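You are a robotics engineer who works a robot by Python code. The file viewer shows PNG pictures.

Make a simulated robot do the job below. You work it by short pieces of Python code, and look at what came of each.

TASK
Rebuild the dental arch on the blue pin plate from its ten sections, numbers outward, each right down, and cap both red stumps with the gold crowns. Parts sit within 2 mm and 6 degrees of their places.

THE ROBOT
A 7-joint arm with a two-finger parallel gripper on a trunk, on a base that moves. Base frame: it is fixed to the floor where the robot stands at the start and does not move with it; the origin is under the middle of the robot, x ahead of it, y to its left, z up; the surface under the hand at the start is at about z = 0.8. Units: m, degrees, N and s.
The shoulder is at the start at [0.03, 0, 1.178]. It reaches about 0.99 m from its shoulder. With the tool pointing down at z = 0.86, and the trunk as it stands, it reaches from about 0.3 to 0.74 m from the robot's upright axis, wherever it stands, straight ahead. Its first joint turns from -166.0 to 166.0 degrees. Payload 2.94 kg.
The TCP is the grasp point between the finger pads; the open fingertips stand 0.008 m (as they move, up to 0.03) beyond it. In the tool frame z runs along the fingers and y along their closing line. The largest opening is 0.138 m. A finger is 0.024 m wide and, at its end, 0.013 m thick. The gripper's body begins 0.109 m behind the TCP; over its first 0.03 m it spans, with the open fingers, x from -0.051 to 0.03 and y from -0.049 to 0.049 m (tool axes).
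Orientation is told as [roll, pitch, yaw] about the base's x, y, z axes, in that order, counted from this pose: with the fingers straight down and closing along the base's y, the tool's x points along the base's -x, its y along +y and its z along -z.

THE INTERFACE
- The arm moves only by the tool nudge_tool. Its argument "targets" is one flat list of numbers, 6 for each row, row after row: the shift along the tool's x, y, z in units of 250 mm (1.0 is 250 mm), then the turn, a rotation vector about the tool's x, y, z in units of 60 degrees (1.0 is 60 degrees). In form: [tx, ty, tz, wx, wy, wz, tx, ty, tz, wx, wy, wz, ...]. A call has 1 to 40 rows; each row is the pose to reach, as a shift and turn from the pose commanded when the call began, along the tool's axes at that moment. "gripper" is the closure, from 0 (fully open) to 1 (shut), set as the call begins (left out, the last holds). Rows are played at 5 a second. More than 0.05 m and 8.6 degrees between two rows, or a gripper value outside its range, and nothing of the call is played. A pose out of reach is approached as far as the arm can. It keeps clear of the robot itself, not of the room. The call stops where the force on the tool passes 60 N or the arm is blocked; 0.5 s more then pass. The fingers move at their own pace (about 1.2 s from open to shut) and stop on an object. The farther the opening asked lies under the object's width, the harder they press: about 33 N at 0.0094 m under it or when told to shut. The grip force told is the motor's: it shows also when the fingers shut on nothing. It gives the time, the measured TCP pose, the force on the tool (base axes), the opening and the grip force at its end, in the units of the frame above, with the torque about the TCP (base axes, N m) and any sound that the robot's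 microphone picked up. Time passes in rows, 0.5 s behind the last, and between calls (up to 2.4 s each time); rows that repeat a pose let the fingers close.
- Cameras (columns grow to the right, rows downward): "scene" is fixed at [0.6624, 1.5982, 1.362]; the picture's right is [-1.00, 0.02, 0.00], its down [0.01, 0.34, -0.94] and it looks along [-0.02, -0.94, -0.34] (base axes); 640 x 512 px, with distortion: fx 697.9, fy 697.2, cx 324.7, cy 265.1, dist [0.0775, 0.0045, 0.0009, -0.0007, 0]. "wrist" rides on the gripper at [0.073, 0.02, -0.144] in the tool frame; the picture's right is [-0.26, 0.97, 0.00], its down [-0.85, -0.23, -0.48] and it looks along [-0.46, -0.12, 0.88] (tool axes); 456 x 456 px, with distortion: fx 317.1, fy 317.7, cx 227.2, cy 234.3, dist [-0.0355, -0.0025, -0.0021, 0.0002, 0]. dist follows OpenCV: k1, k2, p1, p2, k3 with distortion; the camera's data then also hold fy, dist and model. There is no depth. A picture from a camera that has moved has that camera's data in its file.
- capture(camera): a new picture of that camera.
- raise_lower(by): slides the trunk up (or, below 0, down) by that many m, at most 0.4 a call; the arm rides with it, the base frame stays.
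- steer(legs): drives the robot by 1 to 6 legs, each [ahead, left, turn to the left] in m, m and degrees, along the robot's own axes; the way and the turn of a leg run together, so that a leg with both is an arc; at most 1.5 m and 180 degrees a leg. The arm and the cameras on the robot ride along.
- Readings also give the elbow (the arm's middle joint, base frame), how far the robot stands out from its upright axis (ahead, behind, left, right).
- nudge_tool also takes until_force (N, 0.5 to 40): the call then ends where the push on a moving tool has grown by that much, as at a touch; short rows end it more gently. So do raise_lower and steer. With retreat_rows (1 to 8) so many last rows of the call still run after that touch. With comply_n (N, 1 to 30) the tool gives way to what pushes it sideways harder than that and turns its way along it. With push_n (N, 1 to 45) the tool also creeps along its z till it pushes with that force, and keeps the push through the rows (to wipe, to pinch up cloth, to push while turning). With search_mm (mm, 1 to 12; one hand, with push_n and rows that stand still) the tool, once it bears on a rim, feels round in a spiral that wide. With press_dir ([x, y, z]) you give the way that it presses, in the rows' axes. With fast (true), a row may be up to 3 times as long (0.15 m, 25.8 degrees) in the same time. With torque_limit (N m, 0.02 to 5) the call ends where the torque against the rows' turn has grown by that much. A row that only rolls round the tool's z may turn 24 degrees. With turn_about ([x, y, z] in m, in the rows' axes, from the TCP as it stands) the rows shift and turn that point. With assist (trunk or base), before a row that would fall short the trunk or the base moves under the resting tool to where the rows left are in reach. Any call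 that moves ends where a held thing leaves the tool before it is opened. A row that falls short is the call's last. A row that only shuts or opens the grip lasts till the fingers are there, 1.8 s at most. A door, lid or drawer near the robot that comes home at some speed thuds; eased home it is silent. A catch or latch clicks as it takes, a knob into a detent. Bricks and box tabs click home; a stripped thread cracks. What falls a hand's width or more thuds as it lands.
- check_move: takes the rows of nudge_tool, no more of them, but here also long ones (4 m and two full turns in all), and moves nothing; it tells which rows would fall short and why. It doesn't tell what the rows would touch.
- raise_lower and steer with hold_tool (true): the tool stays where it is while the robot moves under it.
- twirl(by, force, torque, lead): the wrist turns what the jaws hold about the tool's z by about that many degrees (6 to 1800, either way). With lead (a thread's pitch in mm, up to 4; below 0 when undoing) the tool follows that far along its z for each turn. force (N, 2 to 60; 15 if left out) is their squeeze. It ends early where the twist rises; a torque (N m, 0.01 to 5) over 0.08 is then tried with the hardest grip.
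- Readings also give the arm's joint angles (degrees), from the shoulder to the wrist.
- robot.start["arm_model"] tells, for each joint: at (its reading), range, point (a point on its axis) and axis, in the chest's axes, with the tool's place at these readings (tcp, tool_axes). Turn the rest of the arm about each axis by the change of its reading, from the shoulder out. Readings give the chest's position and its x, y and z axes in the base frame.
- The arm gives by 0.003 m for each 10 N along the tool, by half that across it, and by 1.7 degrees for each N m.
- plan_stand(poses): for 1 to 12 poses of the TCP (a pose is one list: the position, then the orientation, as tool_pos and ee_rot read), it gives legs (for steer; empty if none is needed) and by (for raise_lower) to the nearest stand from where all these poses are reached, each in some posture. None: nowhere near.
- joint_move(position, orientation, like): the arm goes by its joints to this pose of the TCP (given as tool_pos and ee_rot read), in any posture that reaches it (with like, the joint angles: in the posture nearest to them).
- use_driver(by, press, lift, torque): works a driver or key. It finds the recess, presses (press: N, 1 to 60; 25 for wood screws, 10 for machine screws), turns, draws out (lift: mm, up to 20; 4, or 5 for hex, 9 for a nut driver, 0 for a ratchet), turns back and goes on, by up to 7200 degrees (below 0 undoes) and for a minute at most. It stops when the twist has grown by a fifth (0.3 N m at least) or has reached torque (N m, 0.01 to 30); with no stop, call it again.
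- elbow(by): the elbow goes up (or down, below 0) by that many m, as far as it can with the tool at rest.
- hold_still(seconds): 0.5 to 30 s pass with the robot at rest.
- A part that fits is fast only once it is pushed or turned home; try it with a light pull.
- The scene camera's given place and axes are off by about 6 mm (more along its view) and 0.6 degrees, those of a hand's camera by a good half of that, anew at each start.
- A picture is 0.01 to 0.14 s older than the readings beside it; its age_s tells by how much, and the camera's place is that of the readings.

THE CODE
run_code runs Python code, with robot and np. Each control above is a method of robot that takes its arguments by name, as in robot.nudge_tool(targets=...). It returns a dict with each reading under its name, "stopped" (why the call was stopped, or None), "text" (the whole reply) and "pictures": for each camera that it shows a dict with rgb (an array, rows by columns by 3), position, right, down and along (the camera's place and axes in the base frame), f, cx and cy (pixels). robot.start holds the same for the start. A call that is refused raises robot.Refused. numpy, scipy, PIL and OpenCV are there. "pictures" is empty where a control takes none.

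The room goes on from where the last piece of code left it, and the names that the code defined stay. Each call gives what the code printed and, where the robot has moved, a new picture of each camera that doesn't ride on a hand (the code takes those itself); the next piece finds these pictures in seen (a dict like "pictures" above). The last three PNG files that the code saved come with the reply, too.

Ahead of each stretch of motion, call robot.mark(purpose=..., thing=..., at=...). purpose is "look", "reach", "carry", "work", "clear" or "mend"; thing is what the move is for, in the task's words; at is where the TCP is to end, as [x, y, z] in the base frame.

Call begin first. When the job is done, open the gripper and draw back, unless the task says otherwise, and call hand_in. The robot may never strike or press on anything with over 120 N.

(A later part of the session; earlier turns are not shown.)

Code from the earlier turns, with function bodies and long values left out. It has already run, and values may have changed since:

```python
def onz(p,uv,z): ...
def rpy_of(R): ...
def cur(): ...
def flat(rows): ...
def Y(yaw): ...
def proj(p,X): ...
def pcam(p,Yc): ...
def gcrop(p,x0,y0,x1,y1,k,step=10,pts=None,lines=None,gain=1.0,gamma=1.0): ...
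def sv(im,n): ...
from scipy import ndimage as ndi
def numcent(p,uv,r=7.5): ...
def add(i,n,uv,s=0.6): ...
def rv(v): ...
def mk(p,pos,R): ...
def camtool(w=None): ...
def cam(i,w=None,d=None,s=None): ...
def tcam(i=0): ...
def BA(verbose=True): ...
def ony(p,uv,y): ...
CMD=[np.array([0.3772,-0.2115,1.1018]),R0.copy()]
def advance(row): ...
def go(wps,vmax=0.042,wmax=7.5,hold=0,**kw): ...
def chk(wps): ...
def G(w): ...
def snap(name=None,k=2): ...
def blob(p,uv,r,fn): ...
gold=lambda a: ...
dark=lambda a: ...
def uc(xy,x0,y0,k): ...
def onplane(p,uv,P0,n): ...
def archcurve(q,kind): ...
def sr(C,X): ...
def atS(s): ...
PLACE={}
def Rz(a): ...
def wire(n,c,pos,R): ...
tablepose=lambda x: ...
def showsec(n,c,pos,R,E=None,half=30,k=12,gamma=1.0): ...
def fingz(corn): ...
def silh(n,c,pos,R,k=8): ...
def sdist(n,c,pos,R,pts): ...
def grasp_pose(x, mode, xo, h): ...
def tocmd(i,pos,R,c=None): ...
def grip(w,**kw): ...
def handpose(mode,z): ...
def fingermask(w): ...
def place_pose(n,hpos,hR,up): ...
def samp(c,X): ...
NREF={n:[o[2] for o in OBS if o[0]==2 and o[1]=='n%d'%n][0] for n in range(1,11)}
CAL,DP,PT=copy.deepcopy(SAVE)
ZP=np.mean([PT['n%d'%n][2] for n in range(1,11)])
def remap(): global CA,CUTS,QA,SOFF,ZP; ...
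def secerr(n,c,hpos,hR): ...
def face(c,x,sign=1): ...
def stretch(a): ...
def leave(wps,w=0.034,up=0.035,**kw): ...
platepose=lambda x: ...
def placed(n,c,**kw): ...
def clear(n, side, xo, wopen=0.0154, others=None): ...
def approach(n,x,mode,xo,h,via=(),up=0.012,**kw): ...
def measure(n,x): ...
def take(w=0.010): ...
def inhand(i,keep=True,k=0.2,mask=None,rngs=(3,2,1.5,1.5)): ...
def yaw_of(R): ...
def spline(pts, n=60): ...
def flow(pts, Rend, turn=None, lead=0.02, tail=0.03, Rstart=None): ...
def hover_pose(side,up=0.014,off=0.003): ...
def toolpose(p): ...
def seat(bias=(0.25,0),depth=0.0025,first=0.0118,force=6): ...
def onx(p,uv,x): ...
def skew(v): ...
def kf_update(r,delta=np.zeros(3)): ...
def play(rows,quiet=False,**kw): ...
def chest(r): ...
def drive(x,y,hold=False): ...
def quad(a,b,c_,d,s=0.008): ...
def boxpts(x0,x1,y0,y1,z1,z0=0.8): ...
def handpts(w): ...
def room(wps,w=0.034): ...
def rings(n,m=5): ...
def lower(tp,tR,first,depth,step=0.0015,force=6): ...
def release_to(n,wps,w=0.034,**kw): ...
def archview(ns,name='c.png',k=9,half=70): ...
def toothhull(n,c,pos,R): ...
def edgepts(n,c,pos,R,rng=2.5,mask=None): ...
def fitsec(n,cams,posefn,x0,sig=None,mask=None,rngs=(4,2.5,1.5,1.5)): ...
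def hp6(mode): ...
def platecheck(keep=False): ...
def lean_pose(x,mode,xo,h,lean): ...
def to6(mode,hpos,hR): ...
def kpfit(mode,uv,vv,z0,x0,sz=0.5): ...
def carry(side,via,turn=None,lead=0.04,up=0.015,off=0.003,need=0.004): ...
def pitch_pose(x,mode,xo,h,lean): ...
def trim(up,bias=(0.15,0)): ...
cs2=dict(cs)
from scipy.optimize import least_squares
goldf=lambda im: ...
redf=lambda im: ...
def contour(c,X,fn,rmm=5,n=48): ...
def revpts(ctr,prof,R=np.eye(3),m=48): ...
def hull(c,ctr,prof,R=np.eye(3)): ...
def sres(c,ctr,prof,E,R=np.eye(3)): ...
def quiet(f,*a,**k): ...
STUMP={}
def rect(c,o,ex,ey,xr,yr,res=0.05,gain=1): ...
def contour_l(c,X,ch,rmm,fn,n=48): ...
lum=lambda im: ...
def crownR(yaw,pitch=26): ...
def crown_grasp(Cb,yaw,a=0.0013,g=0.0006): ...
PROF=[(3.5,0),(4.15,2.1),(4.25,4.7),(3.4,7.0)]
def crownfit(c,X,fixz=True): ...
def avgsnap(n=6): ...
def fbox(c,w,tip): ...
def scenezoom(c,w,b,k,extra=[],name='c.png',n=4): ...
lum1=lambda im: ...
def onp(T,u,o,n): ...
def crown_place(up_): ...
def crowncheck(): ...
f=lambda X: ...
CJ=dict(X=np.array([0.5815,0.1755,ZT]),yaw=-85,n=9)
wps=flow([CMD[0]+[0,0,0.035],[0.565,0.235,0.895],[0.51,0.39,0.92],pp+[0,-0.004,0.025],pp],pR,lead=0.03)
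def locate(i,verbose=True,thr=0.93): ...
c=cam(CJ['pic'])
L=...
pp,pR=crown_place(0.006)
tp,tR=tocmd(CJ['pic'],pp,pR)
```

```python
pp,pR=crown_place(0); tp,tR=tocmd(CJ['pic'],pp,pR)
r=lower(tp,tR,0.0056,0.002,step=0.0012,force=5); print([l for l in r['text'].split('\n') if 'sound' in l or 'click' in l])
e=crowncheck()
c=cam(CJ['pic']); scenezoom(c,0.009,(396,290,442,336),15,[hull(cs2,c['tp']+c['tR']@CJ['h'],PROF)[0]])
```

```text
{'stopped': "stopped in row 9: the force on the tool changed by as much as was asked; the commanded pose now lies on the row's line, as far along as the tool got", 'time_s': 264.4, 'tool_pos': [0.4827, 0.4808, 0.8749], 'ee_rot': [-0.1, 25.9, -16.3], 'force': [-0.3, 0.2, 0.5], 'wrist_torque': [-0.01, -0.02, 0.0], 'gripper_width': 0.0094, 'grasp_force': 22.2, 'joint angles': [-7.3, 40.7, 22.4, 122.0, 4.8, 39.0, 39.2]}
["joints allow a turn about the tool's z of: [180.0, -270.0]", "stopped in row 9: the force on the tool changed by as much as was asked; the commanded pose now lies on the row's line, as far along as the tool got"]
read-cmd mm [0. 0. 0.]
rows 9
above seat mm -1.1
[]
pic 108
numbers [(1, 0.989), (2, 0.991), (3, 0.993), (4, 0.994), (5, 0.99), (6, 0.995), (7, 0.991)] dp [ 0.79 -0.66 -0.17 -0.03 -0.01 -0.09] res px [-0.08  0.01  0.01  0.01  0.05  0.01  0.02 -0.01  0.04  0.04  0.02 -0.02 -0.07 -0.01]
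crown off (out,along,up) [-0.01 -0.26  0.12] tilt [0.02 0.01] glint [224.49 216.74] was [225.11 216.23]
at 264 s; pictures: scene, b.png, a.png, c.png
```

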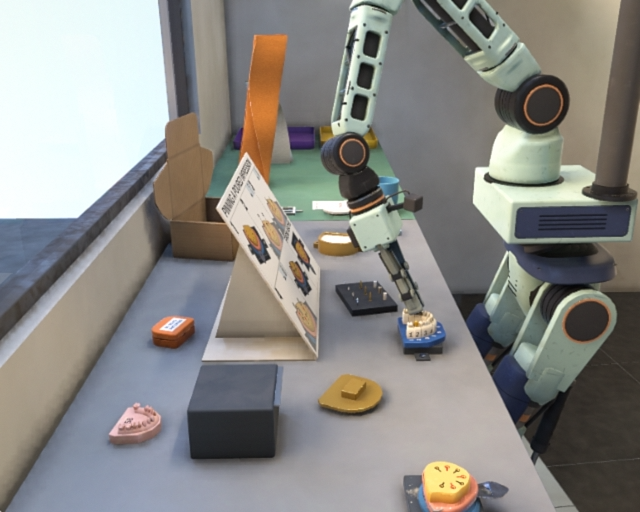

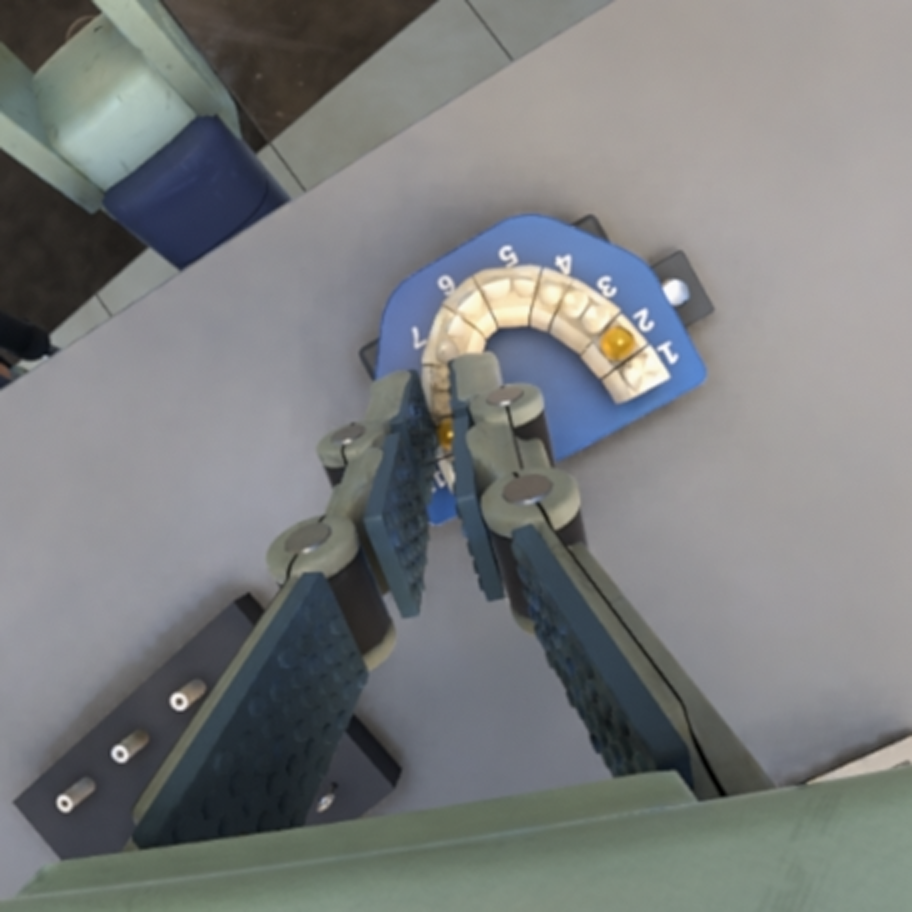

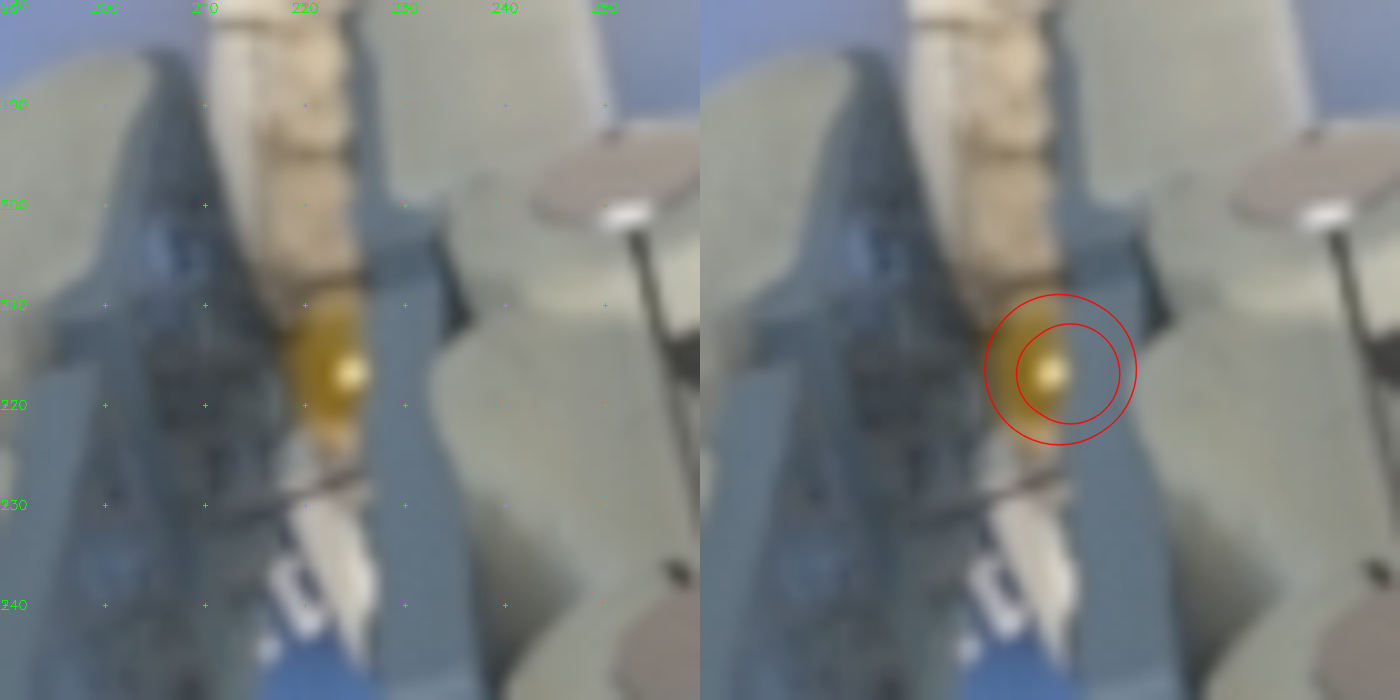

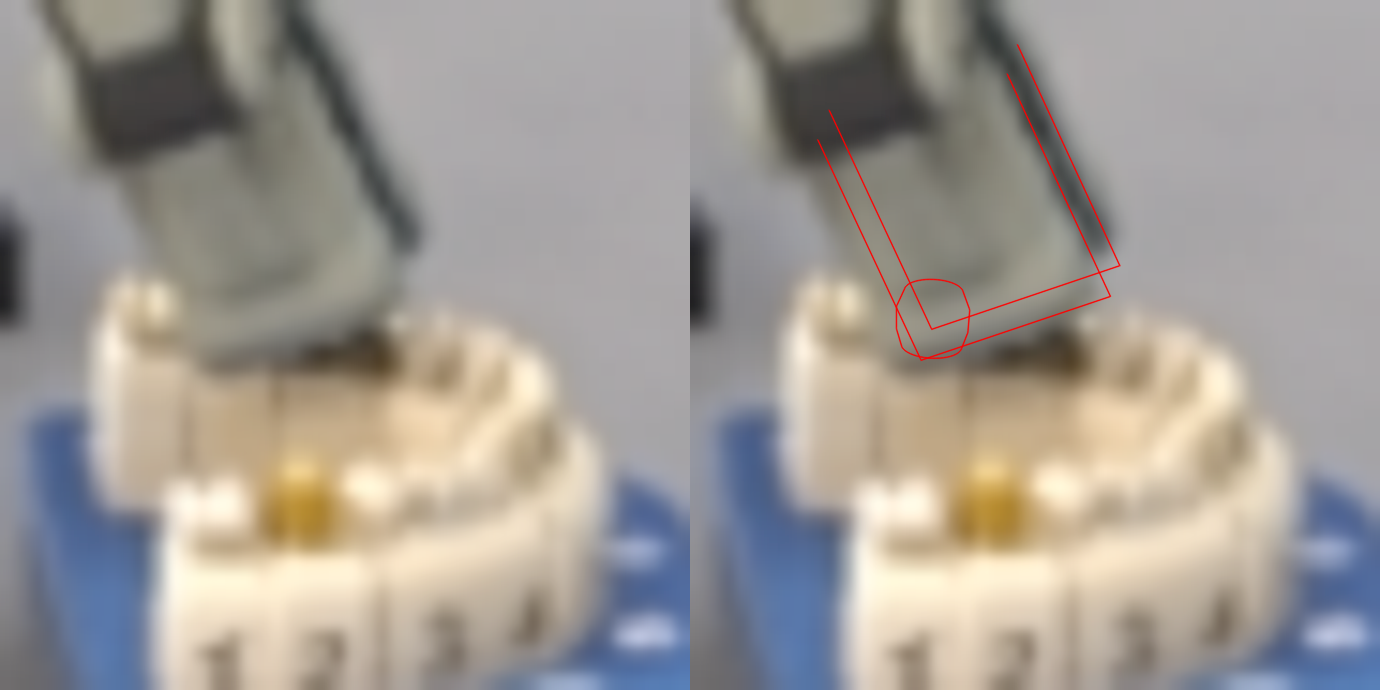

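```python
end=np.array([0.50,0.49,0.92])
robot.mark(purpose='clear',thing='gold crown',at=end.tolist())
r=grip(0.019,quiet=True); p0=avgsnap(2); print('glint after release',blob(p0,CJ['u'],2.0,lambda im:im[...,0]))
wps=flow([CMD[0]+[0.001,0,0.018],end],Y(-12),lead=0.014,tail=0.0)
r=go(wps,vmax=0.012,gripper=G(0.034))
p=avgsnap(6); c=locate(p['id']); u=proj(c,[0.47,0.507,0.835])[0].round().astype(int); b=(u[0]-66,u[1]-55,u[0]+66,u[1]+55)
L=[hull(c,np.r_[STUMP[n][:2],0.8428],PROF)[0] for n in (2,9)]
for n in range(1,11):
    W=wire(n,c,PLACE[n][0],Rz(PLACE[n][1])); L+=[W[0][1:7],W[1][1:7]]
sv(gcrop(c,*b,9,step=0),'a.png'); sv(gcrop(c,*b,9,step=0,lines=L),'b.png')
scenezoom(c,0.034,(400,300,446,346),15,[hull(cs2,np.r_[STUMP[n][:2],0.8435],PROF)[0] for n in (2,9)])
```

```text
pic 109
glint after release [224.6481 217.0437]
{'stopped': None, 'time_s': 266.9, 'tool_pos': [0.5006, 0.4891, 0.9199], 'ee_rot': [-0.1, -0.1, -12.0], 'force': [-0.8, 0.1, -1.1], 'wrist_torque': [0.02, 0.01, -0.03], 'gripper_width': 0.0348, 'grasp_force': 0.1, 'joint angles': [-30.6, 22.4, 10.8, 133.6, -10.1, 24.6, 62.0]}
["joints allow a turn about the tool's z of: [180.0, -290.0]"]
read-cmd mm [ 0.5 -0.8 -0.2]
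pic 110
numbers [(1, 0.991), (2, 0.995), (3, 0.991), (4, 0.99), (5, 0.988), (6, 0.995), (7, 0.99), (8, 0.989), (9, 0.945), (10, 0.981)] dp [ 0.01 -1.06 -0.19 -0.06 -0.01 -0.06] res px [-0.06 -0.02 -0.01 -0.   -0.    0.04 -0.   -0.04  0.01  0.01  0.08  0.01  0.01 -0.02 -0.01  0.01  0.01 -0.09 -0.07  0.13]
at 267 s; pictures: scene, a.png, b.png, c.png
```

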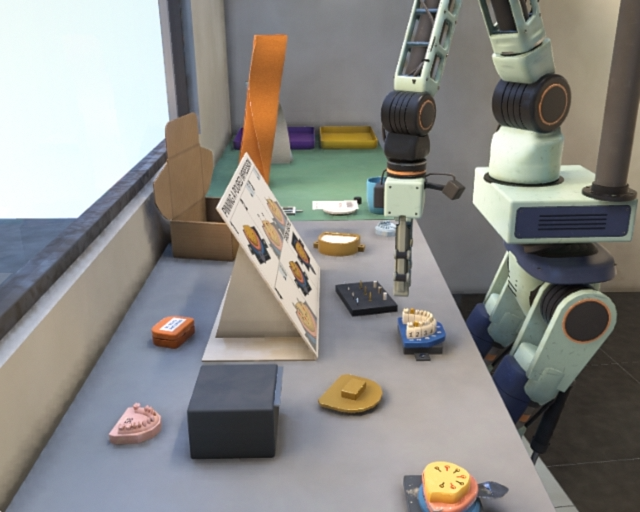

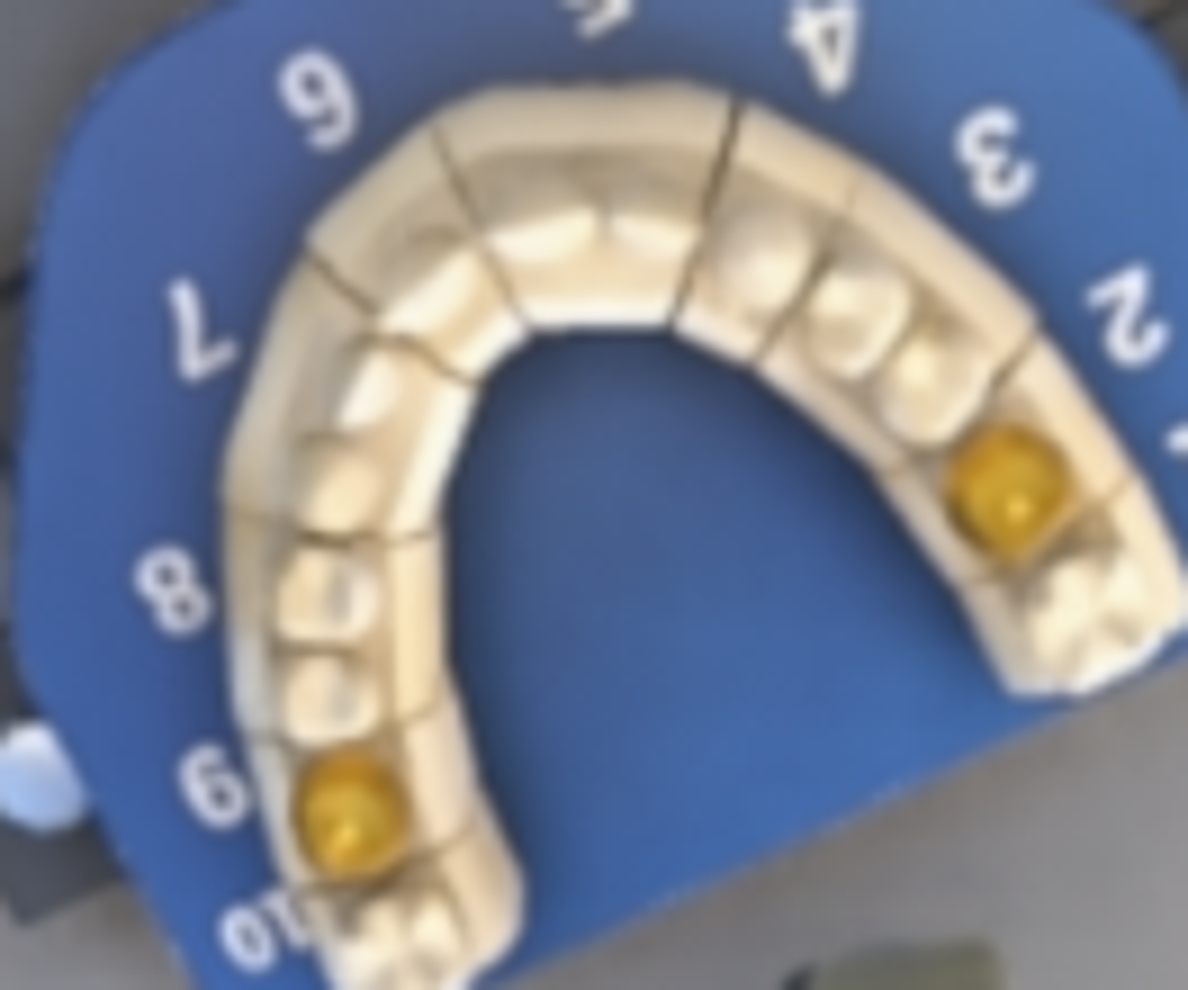

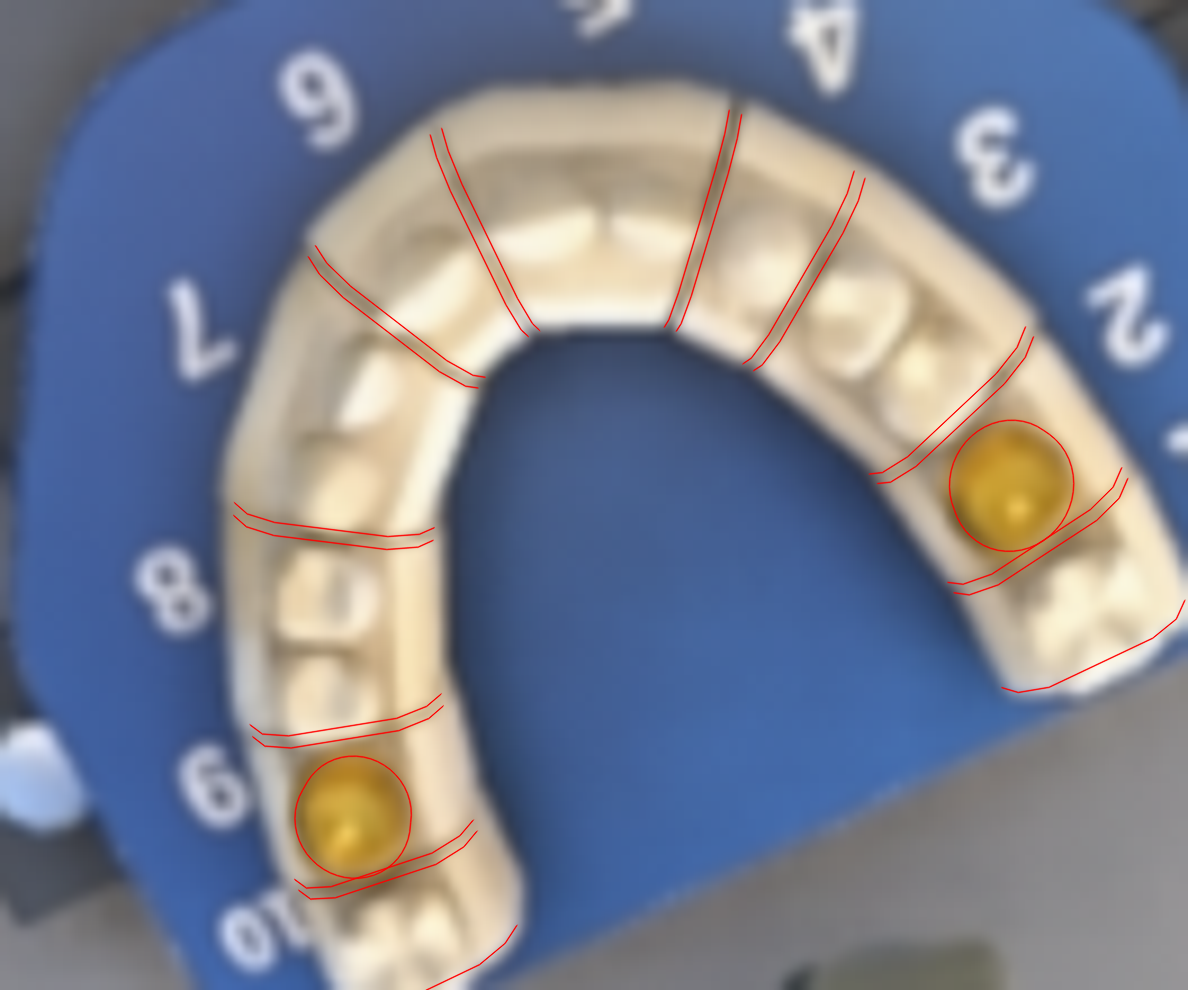

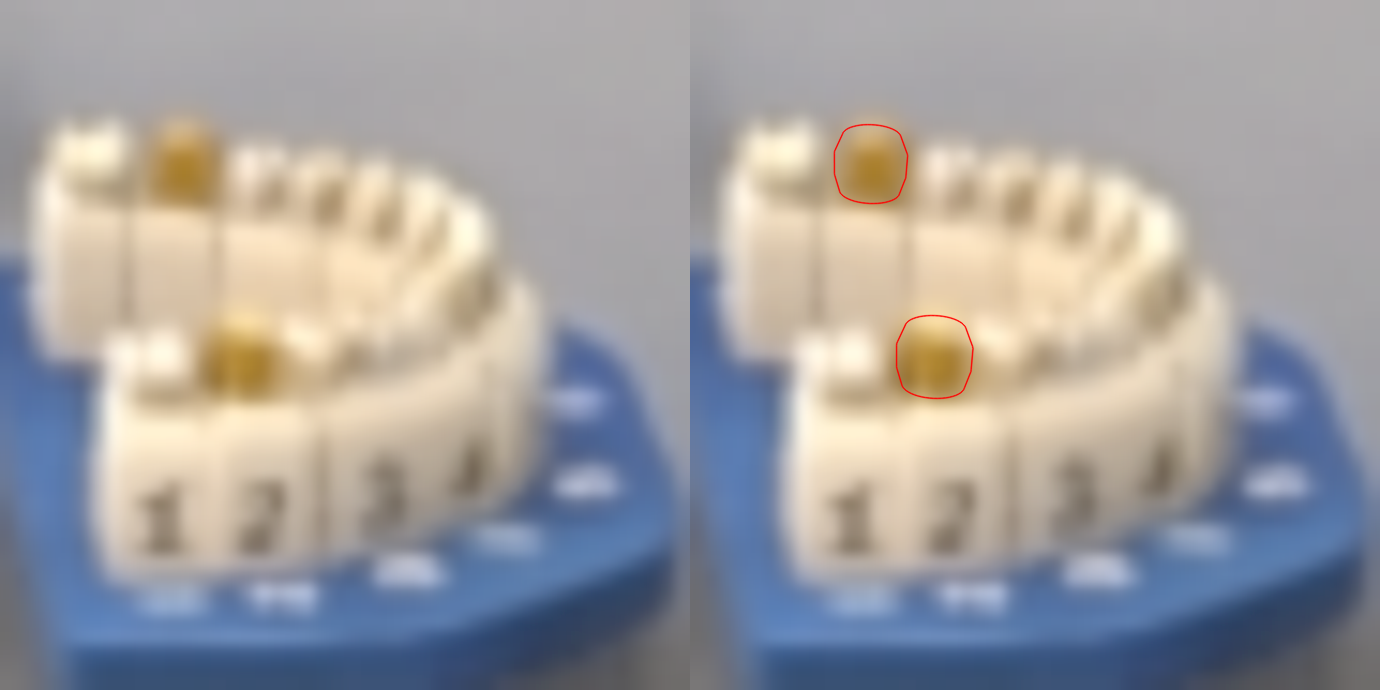

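```python
end=np.array([0.50,0.48,1.04])
robot.mark(purpose='clear',thing='dental arch',at=end.tolist())
r=go([(end,CMD[1].copy())],vmax=0.03,gripper=0.0)
now=np.mean([robot.capture(camera='scene')['pictures']['scene']['rgb'].astype(np.float32) for _ in range(4)],0)
st=robot.start['pictures']['scene']['rgb'].astype(np.float32)
d=np.clip(128+(now-st*now.mean()/st.mean())*2,0,255)
sv(np.vstack([np.hstack([st,now]),np.hstack([d,d*0])]).astype(np.uint8),'a.png'); p=snap('b.png')
```

```text
{'stopped': None, 'time_s': 268.5, 'tool_pos': [0.4991, 0.48, 1.0405], 'ee_rot': [-0.1, 0.1, -12.0], 'force': [-0.7, -0.4, -0.3], 'wrist_torque': [-0.02, 0.0, 0.0], 'gripper_width': 0.1376, 'grasp_force': 0.1, 'joint angles': [-25.3, 4.6, 14.2, 130.0, -1.4, 45.6, 52.6]}
["joints allow a turn about the tool's z of: [120.0, -230.0]"]
read-cmd mm [-0.8 -0.   0.2]
pic 111
at 269 s; pictures: scene, a.png, b.png
```

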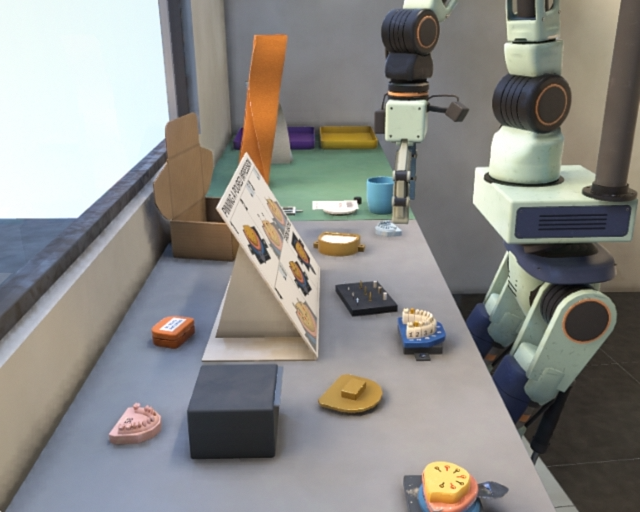

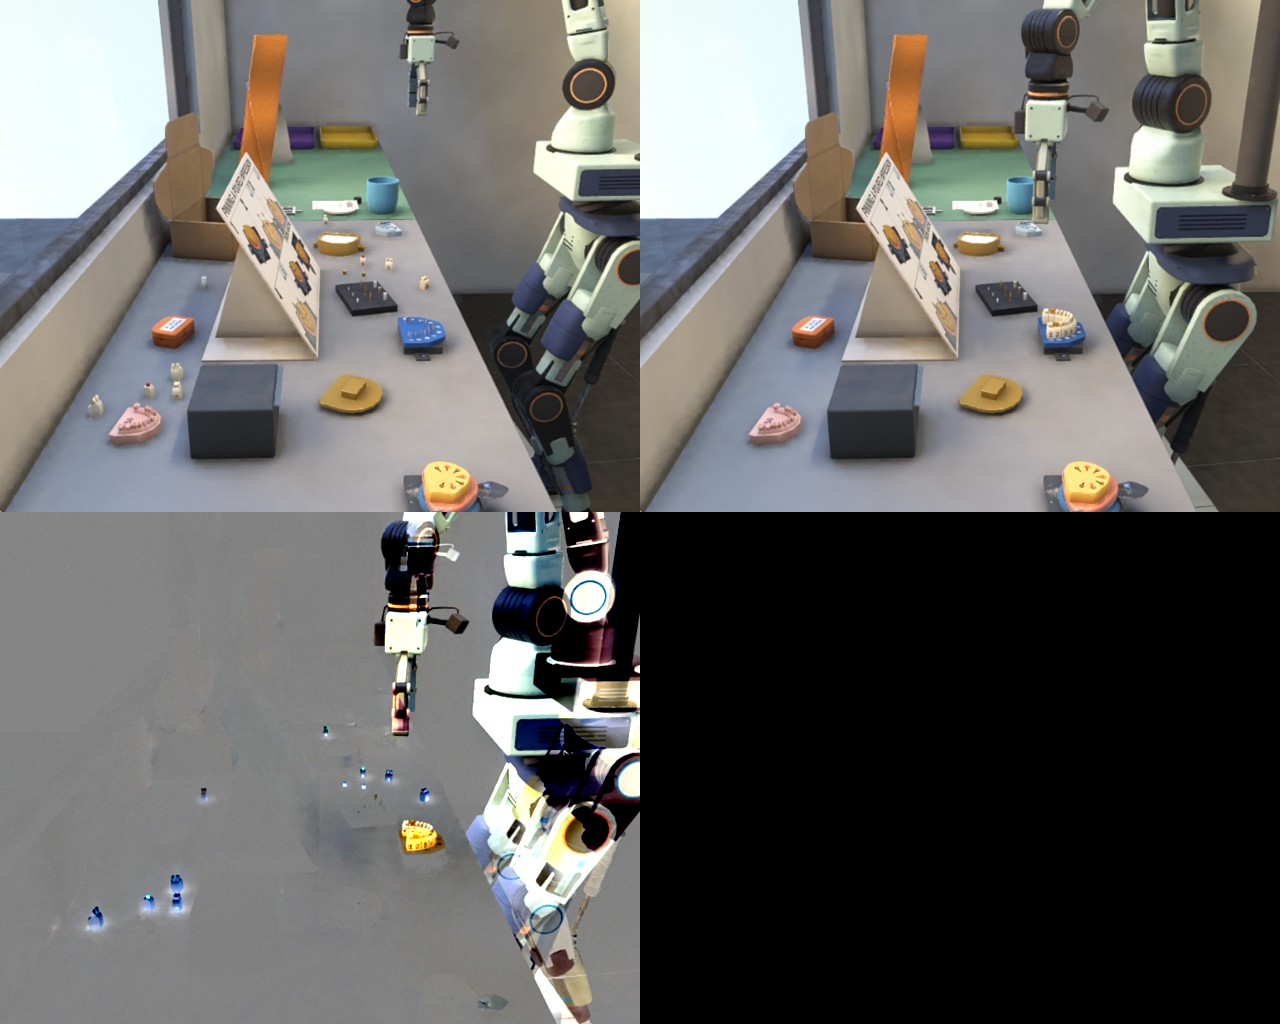

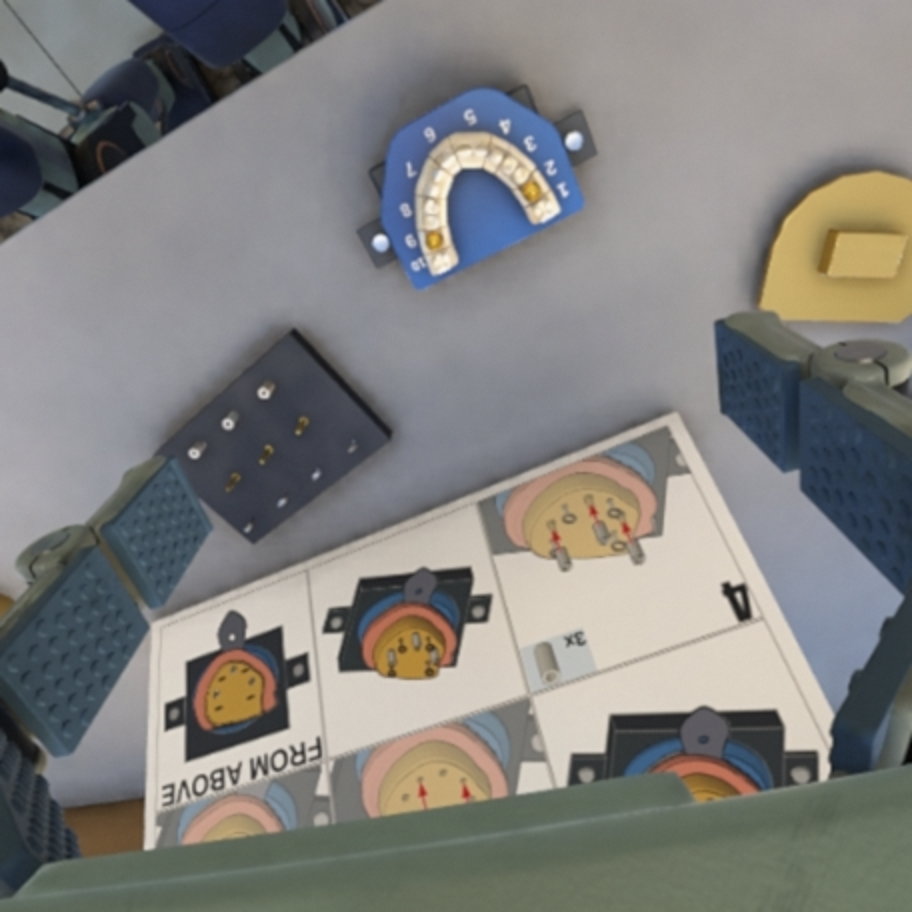

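Request:
hand_in()

```text
Handed in.
```

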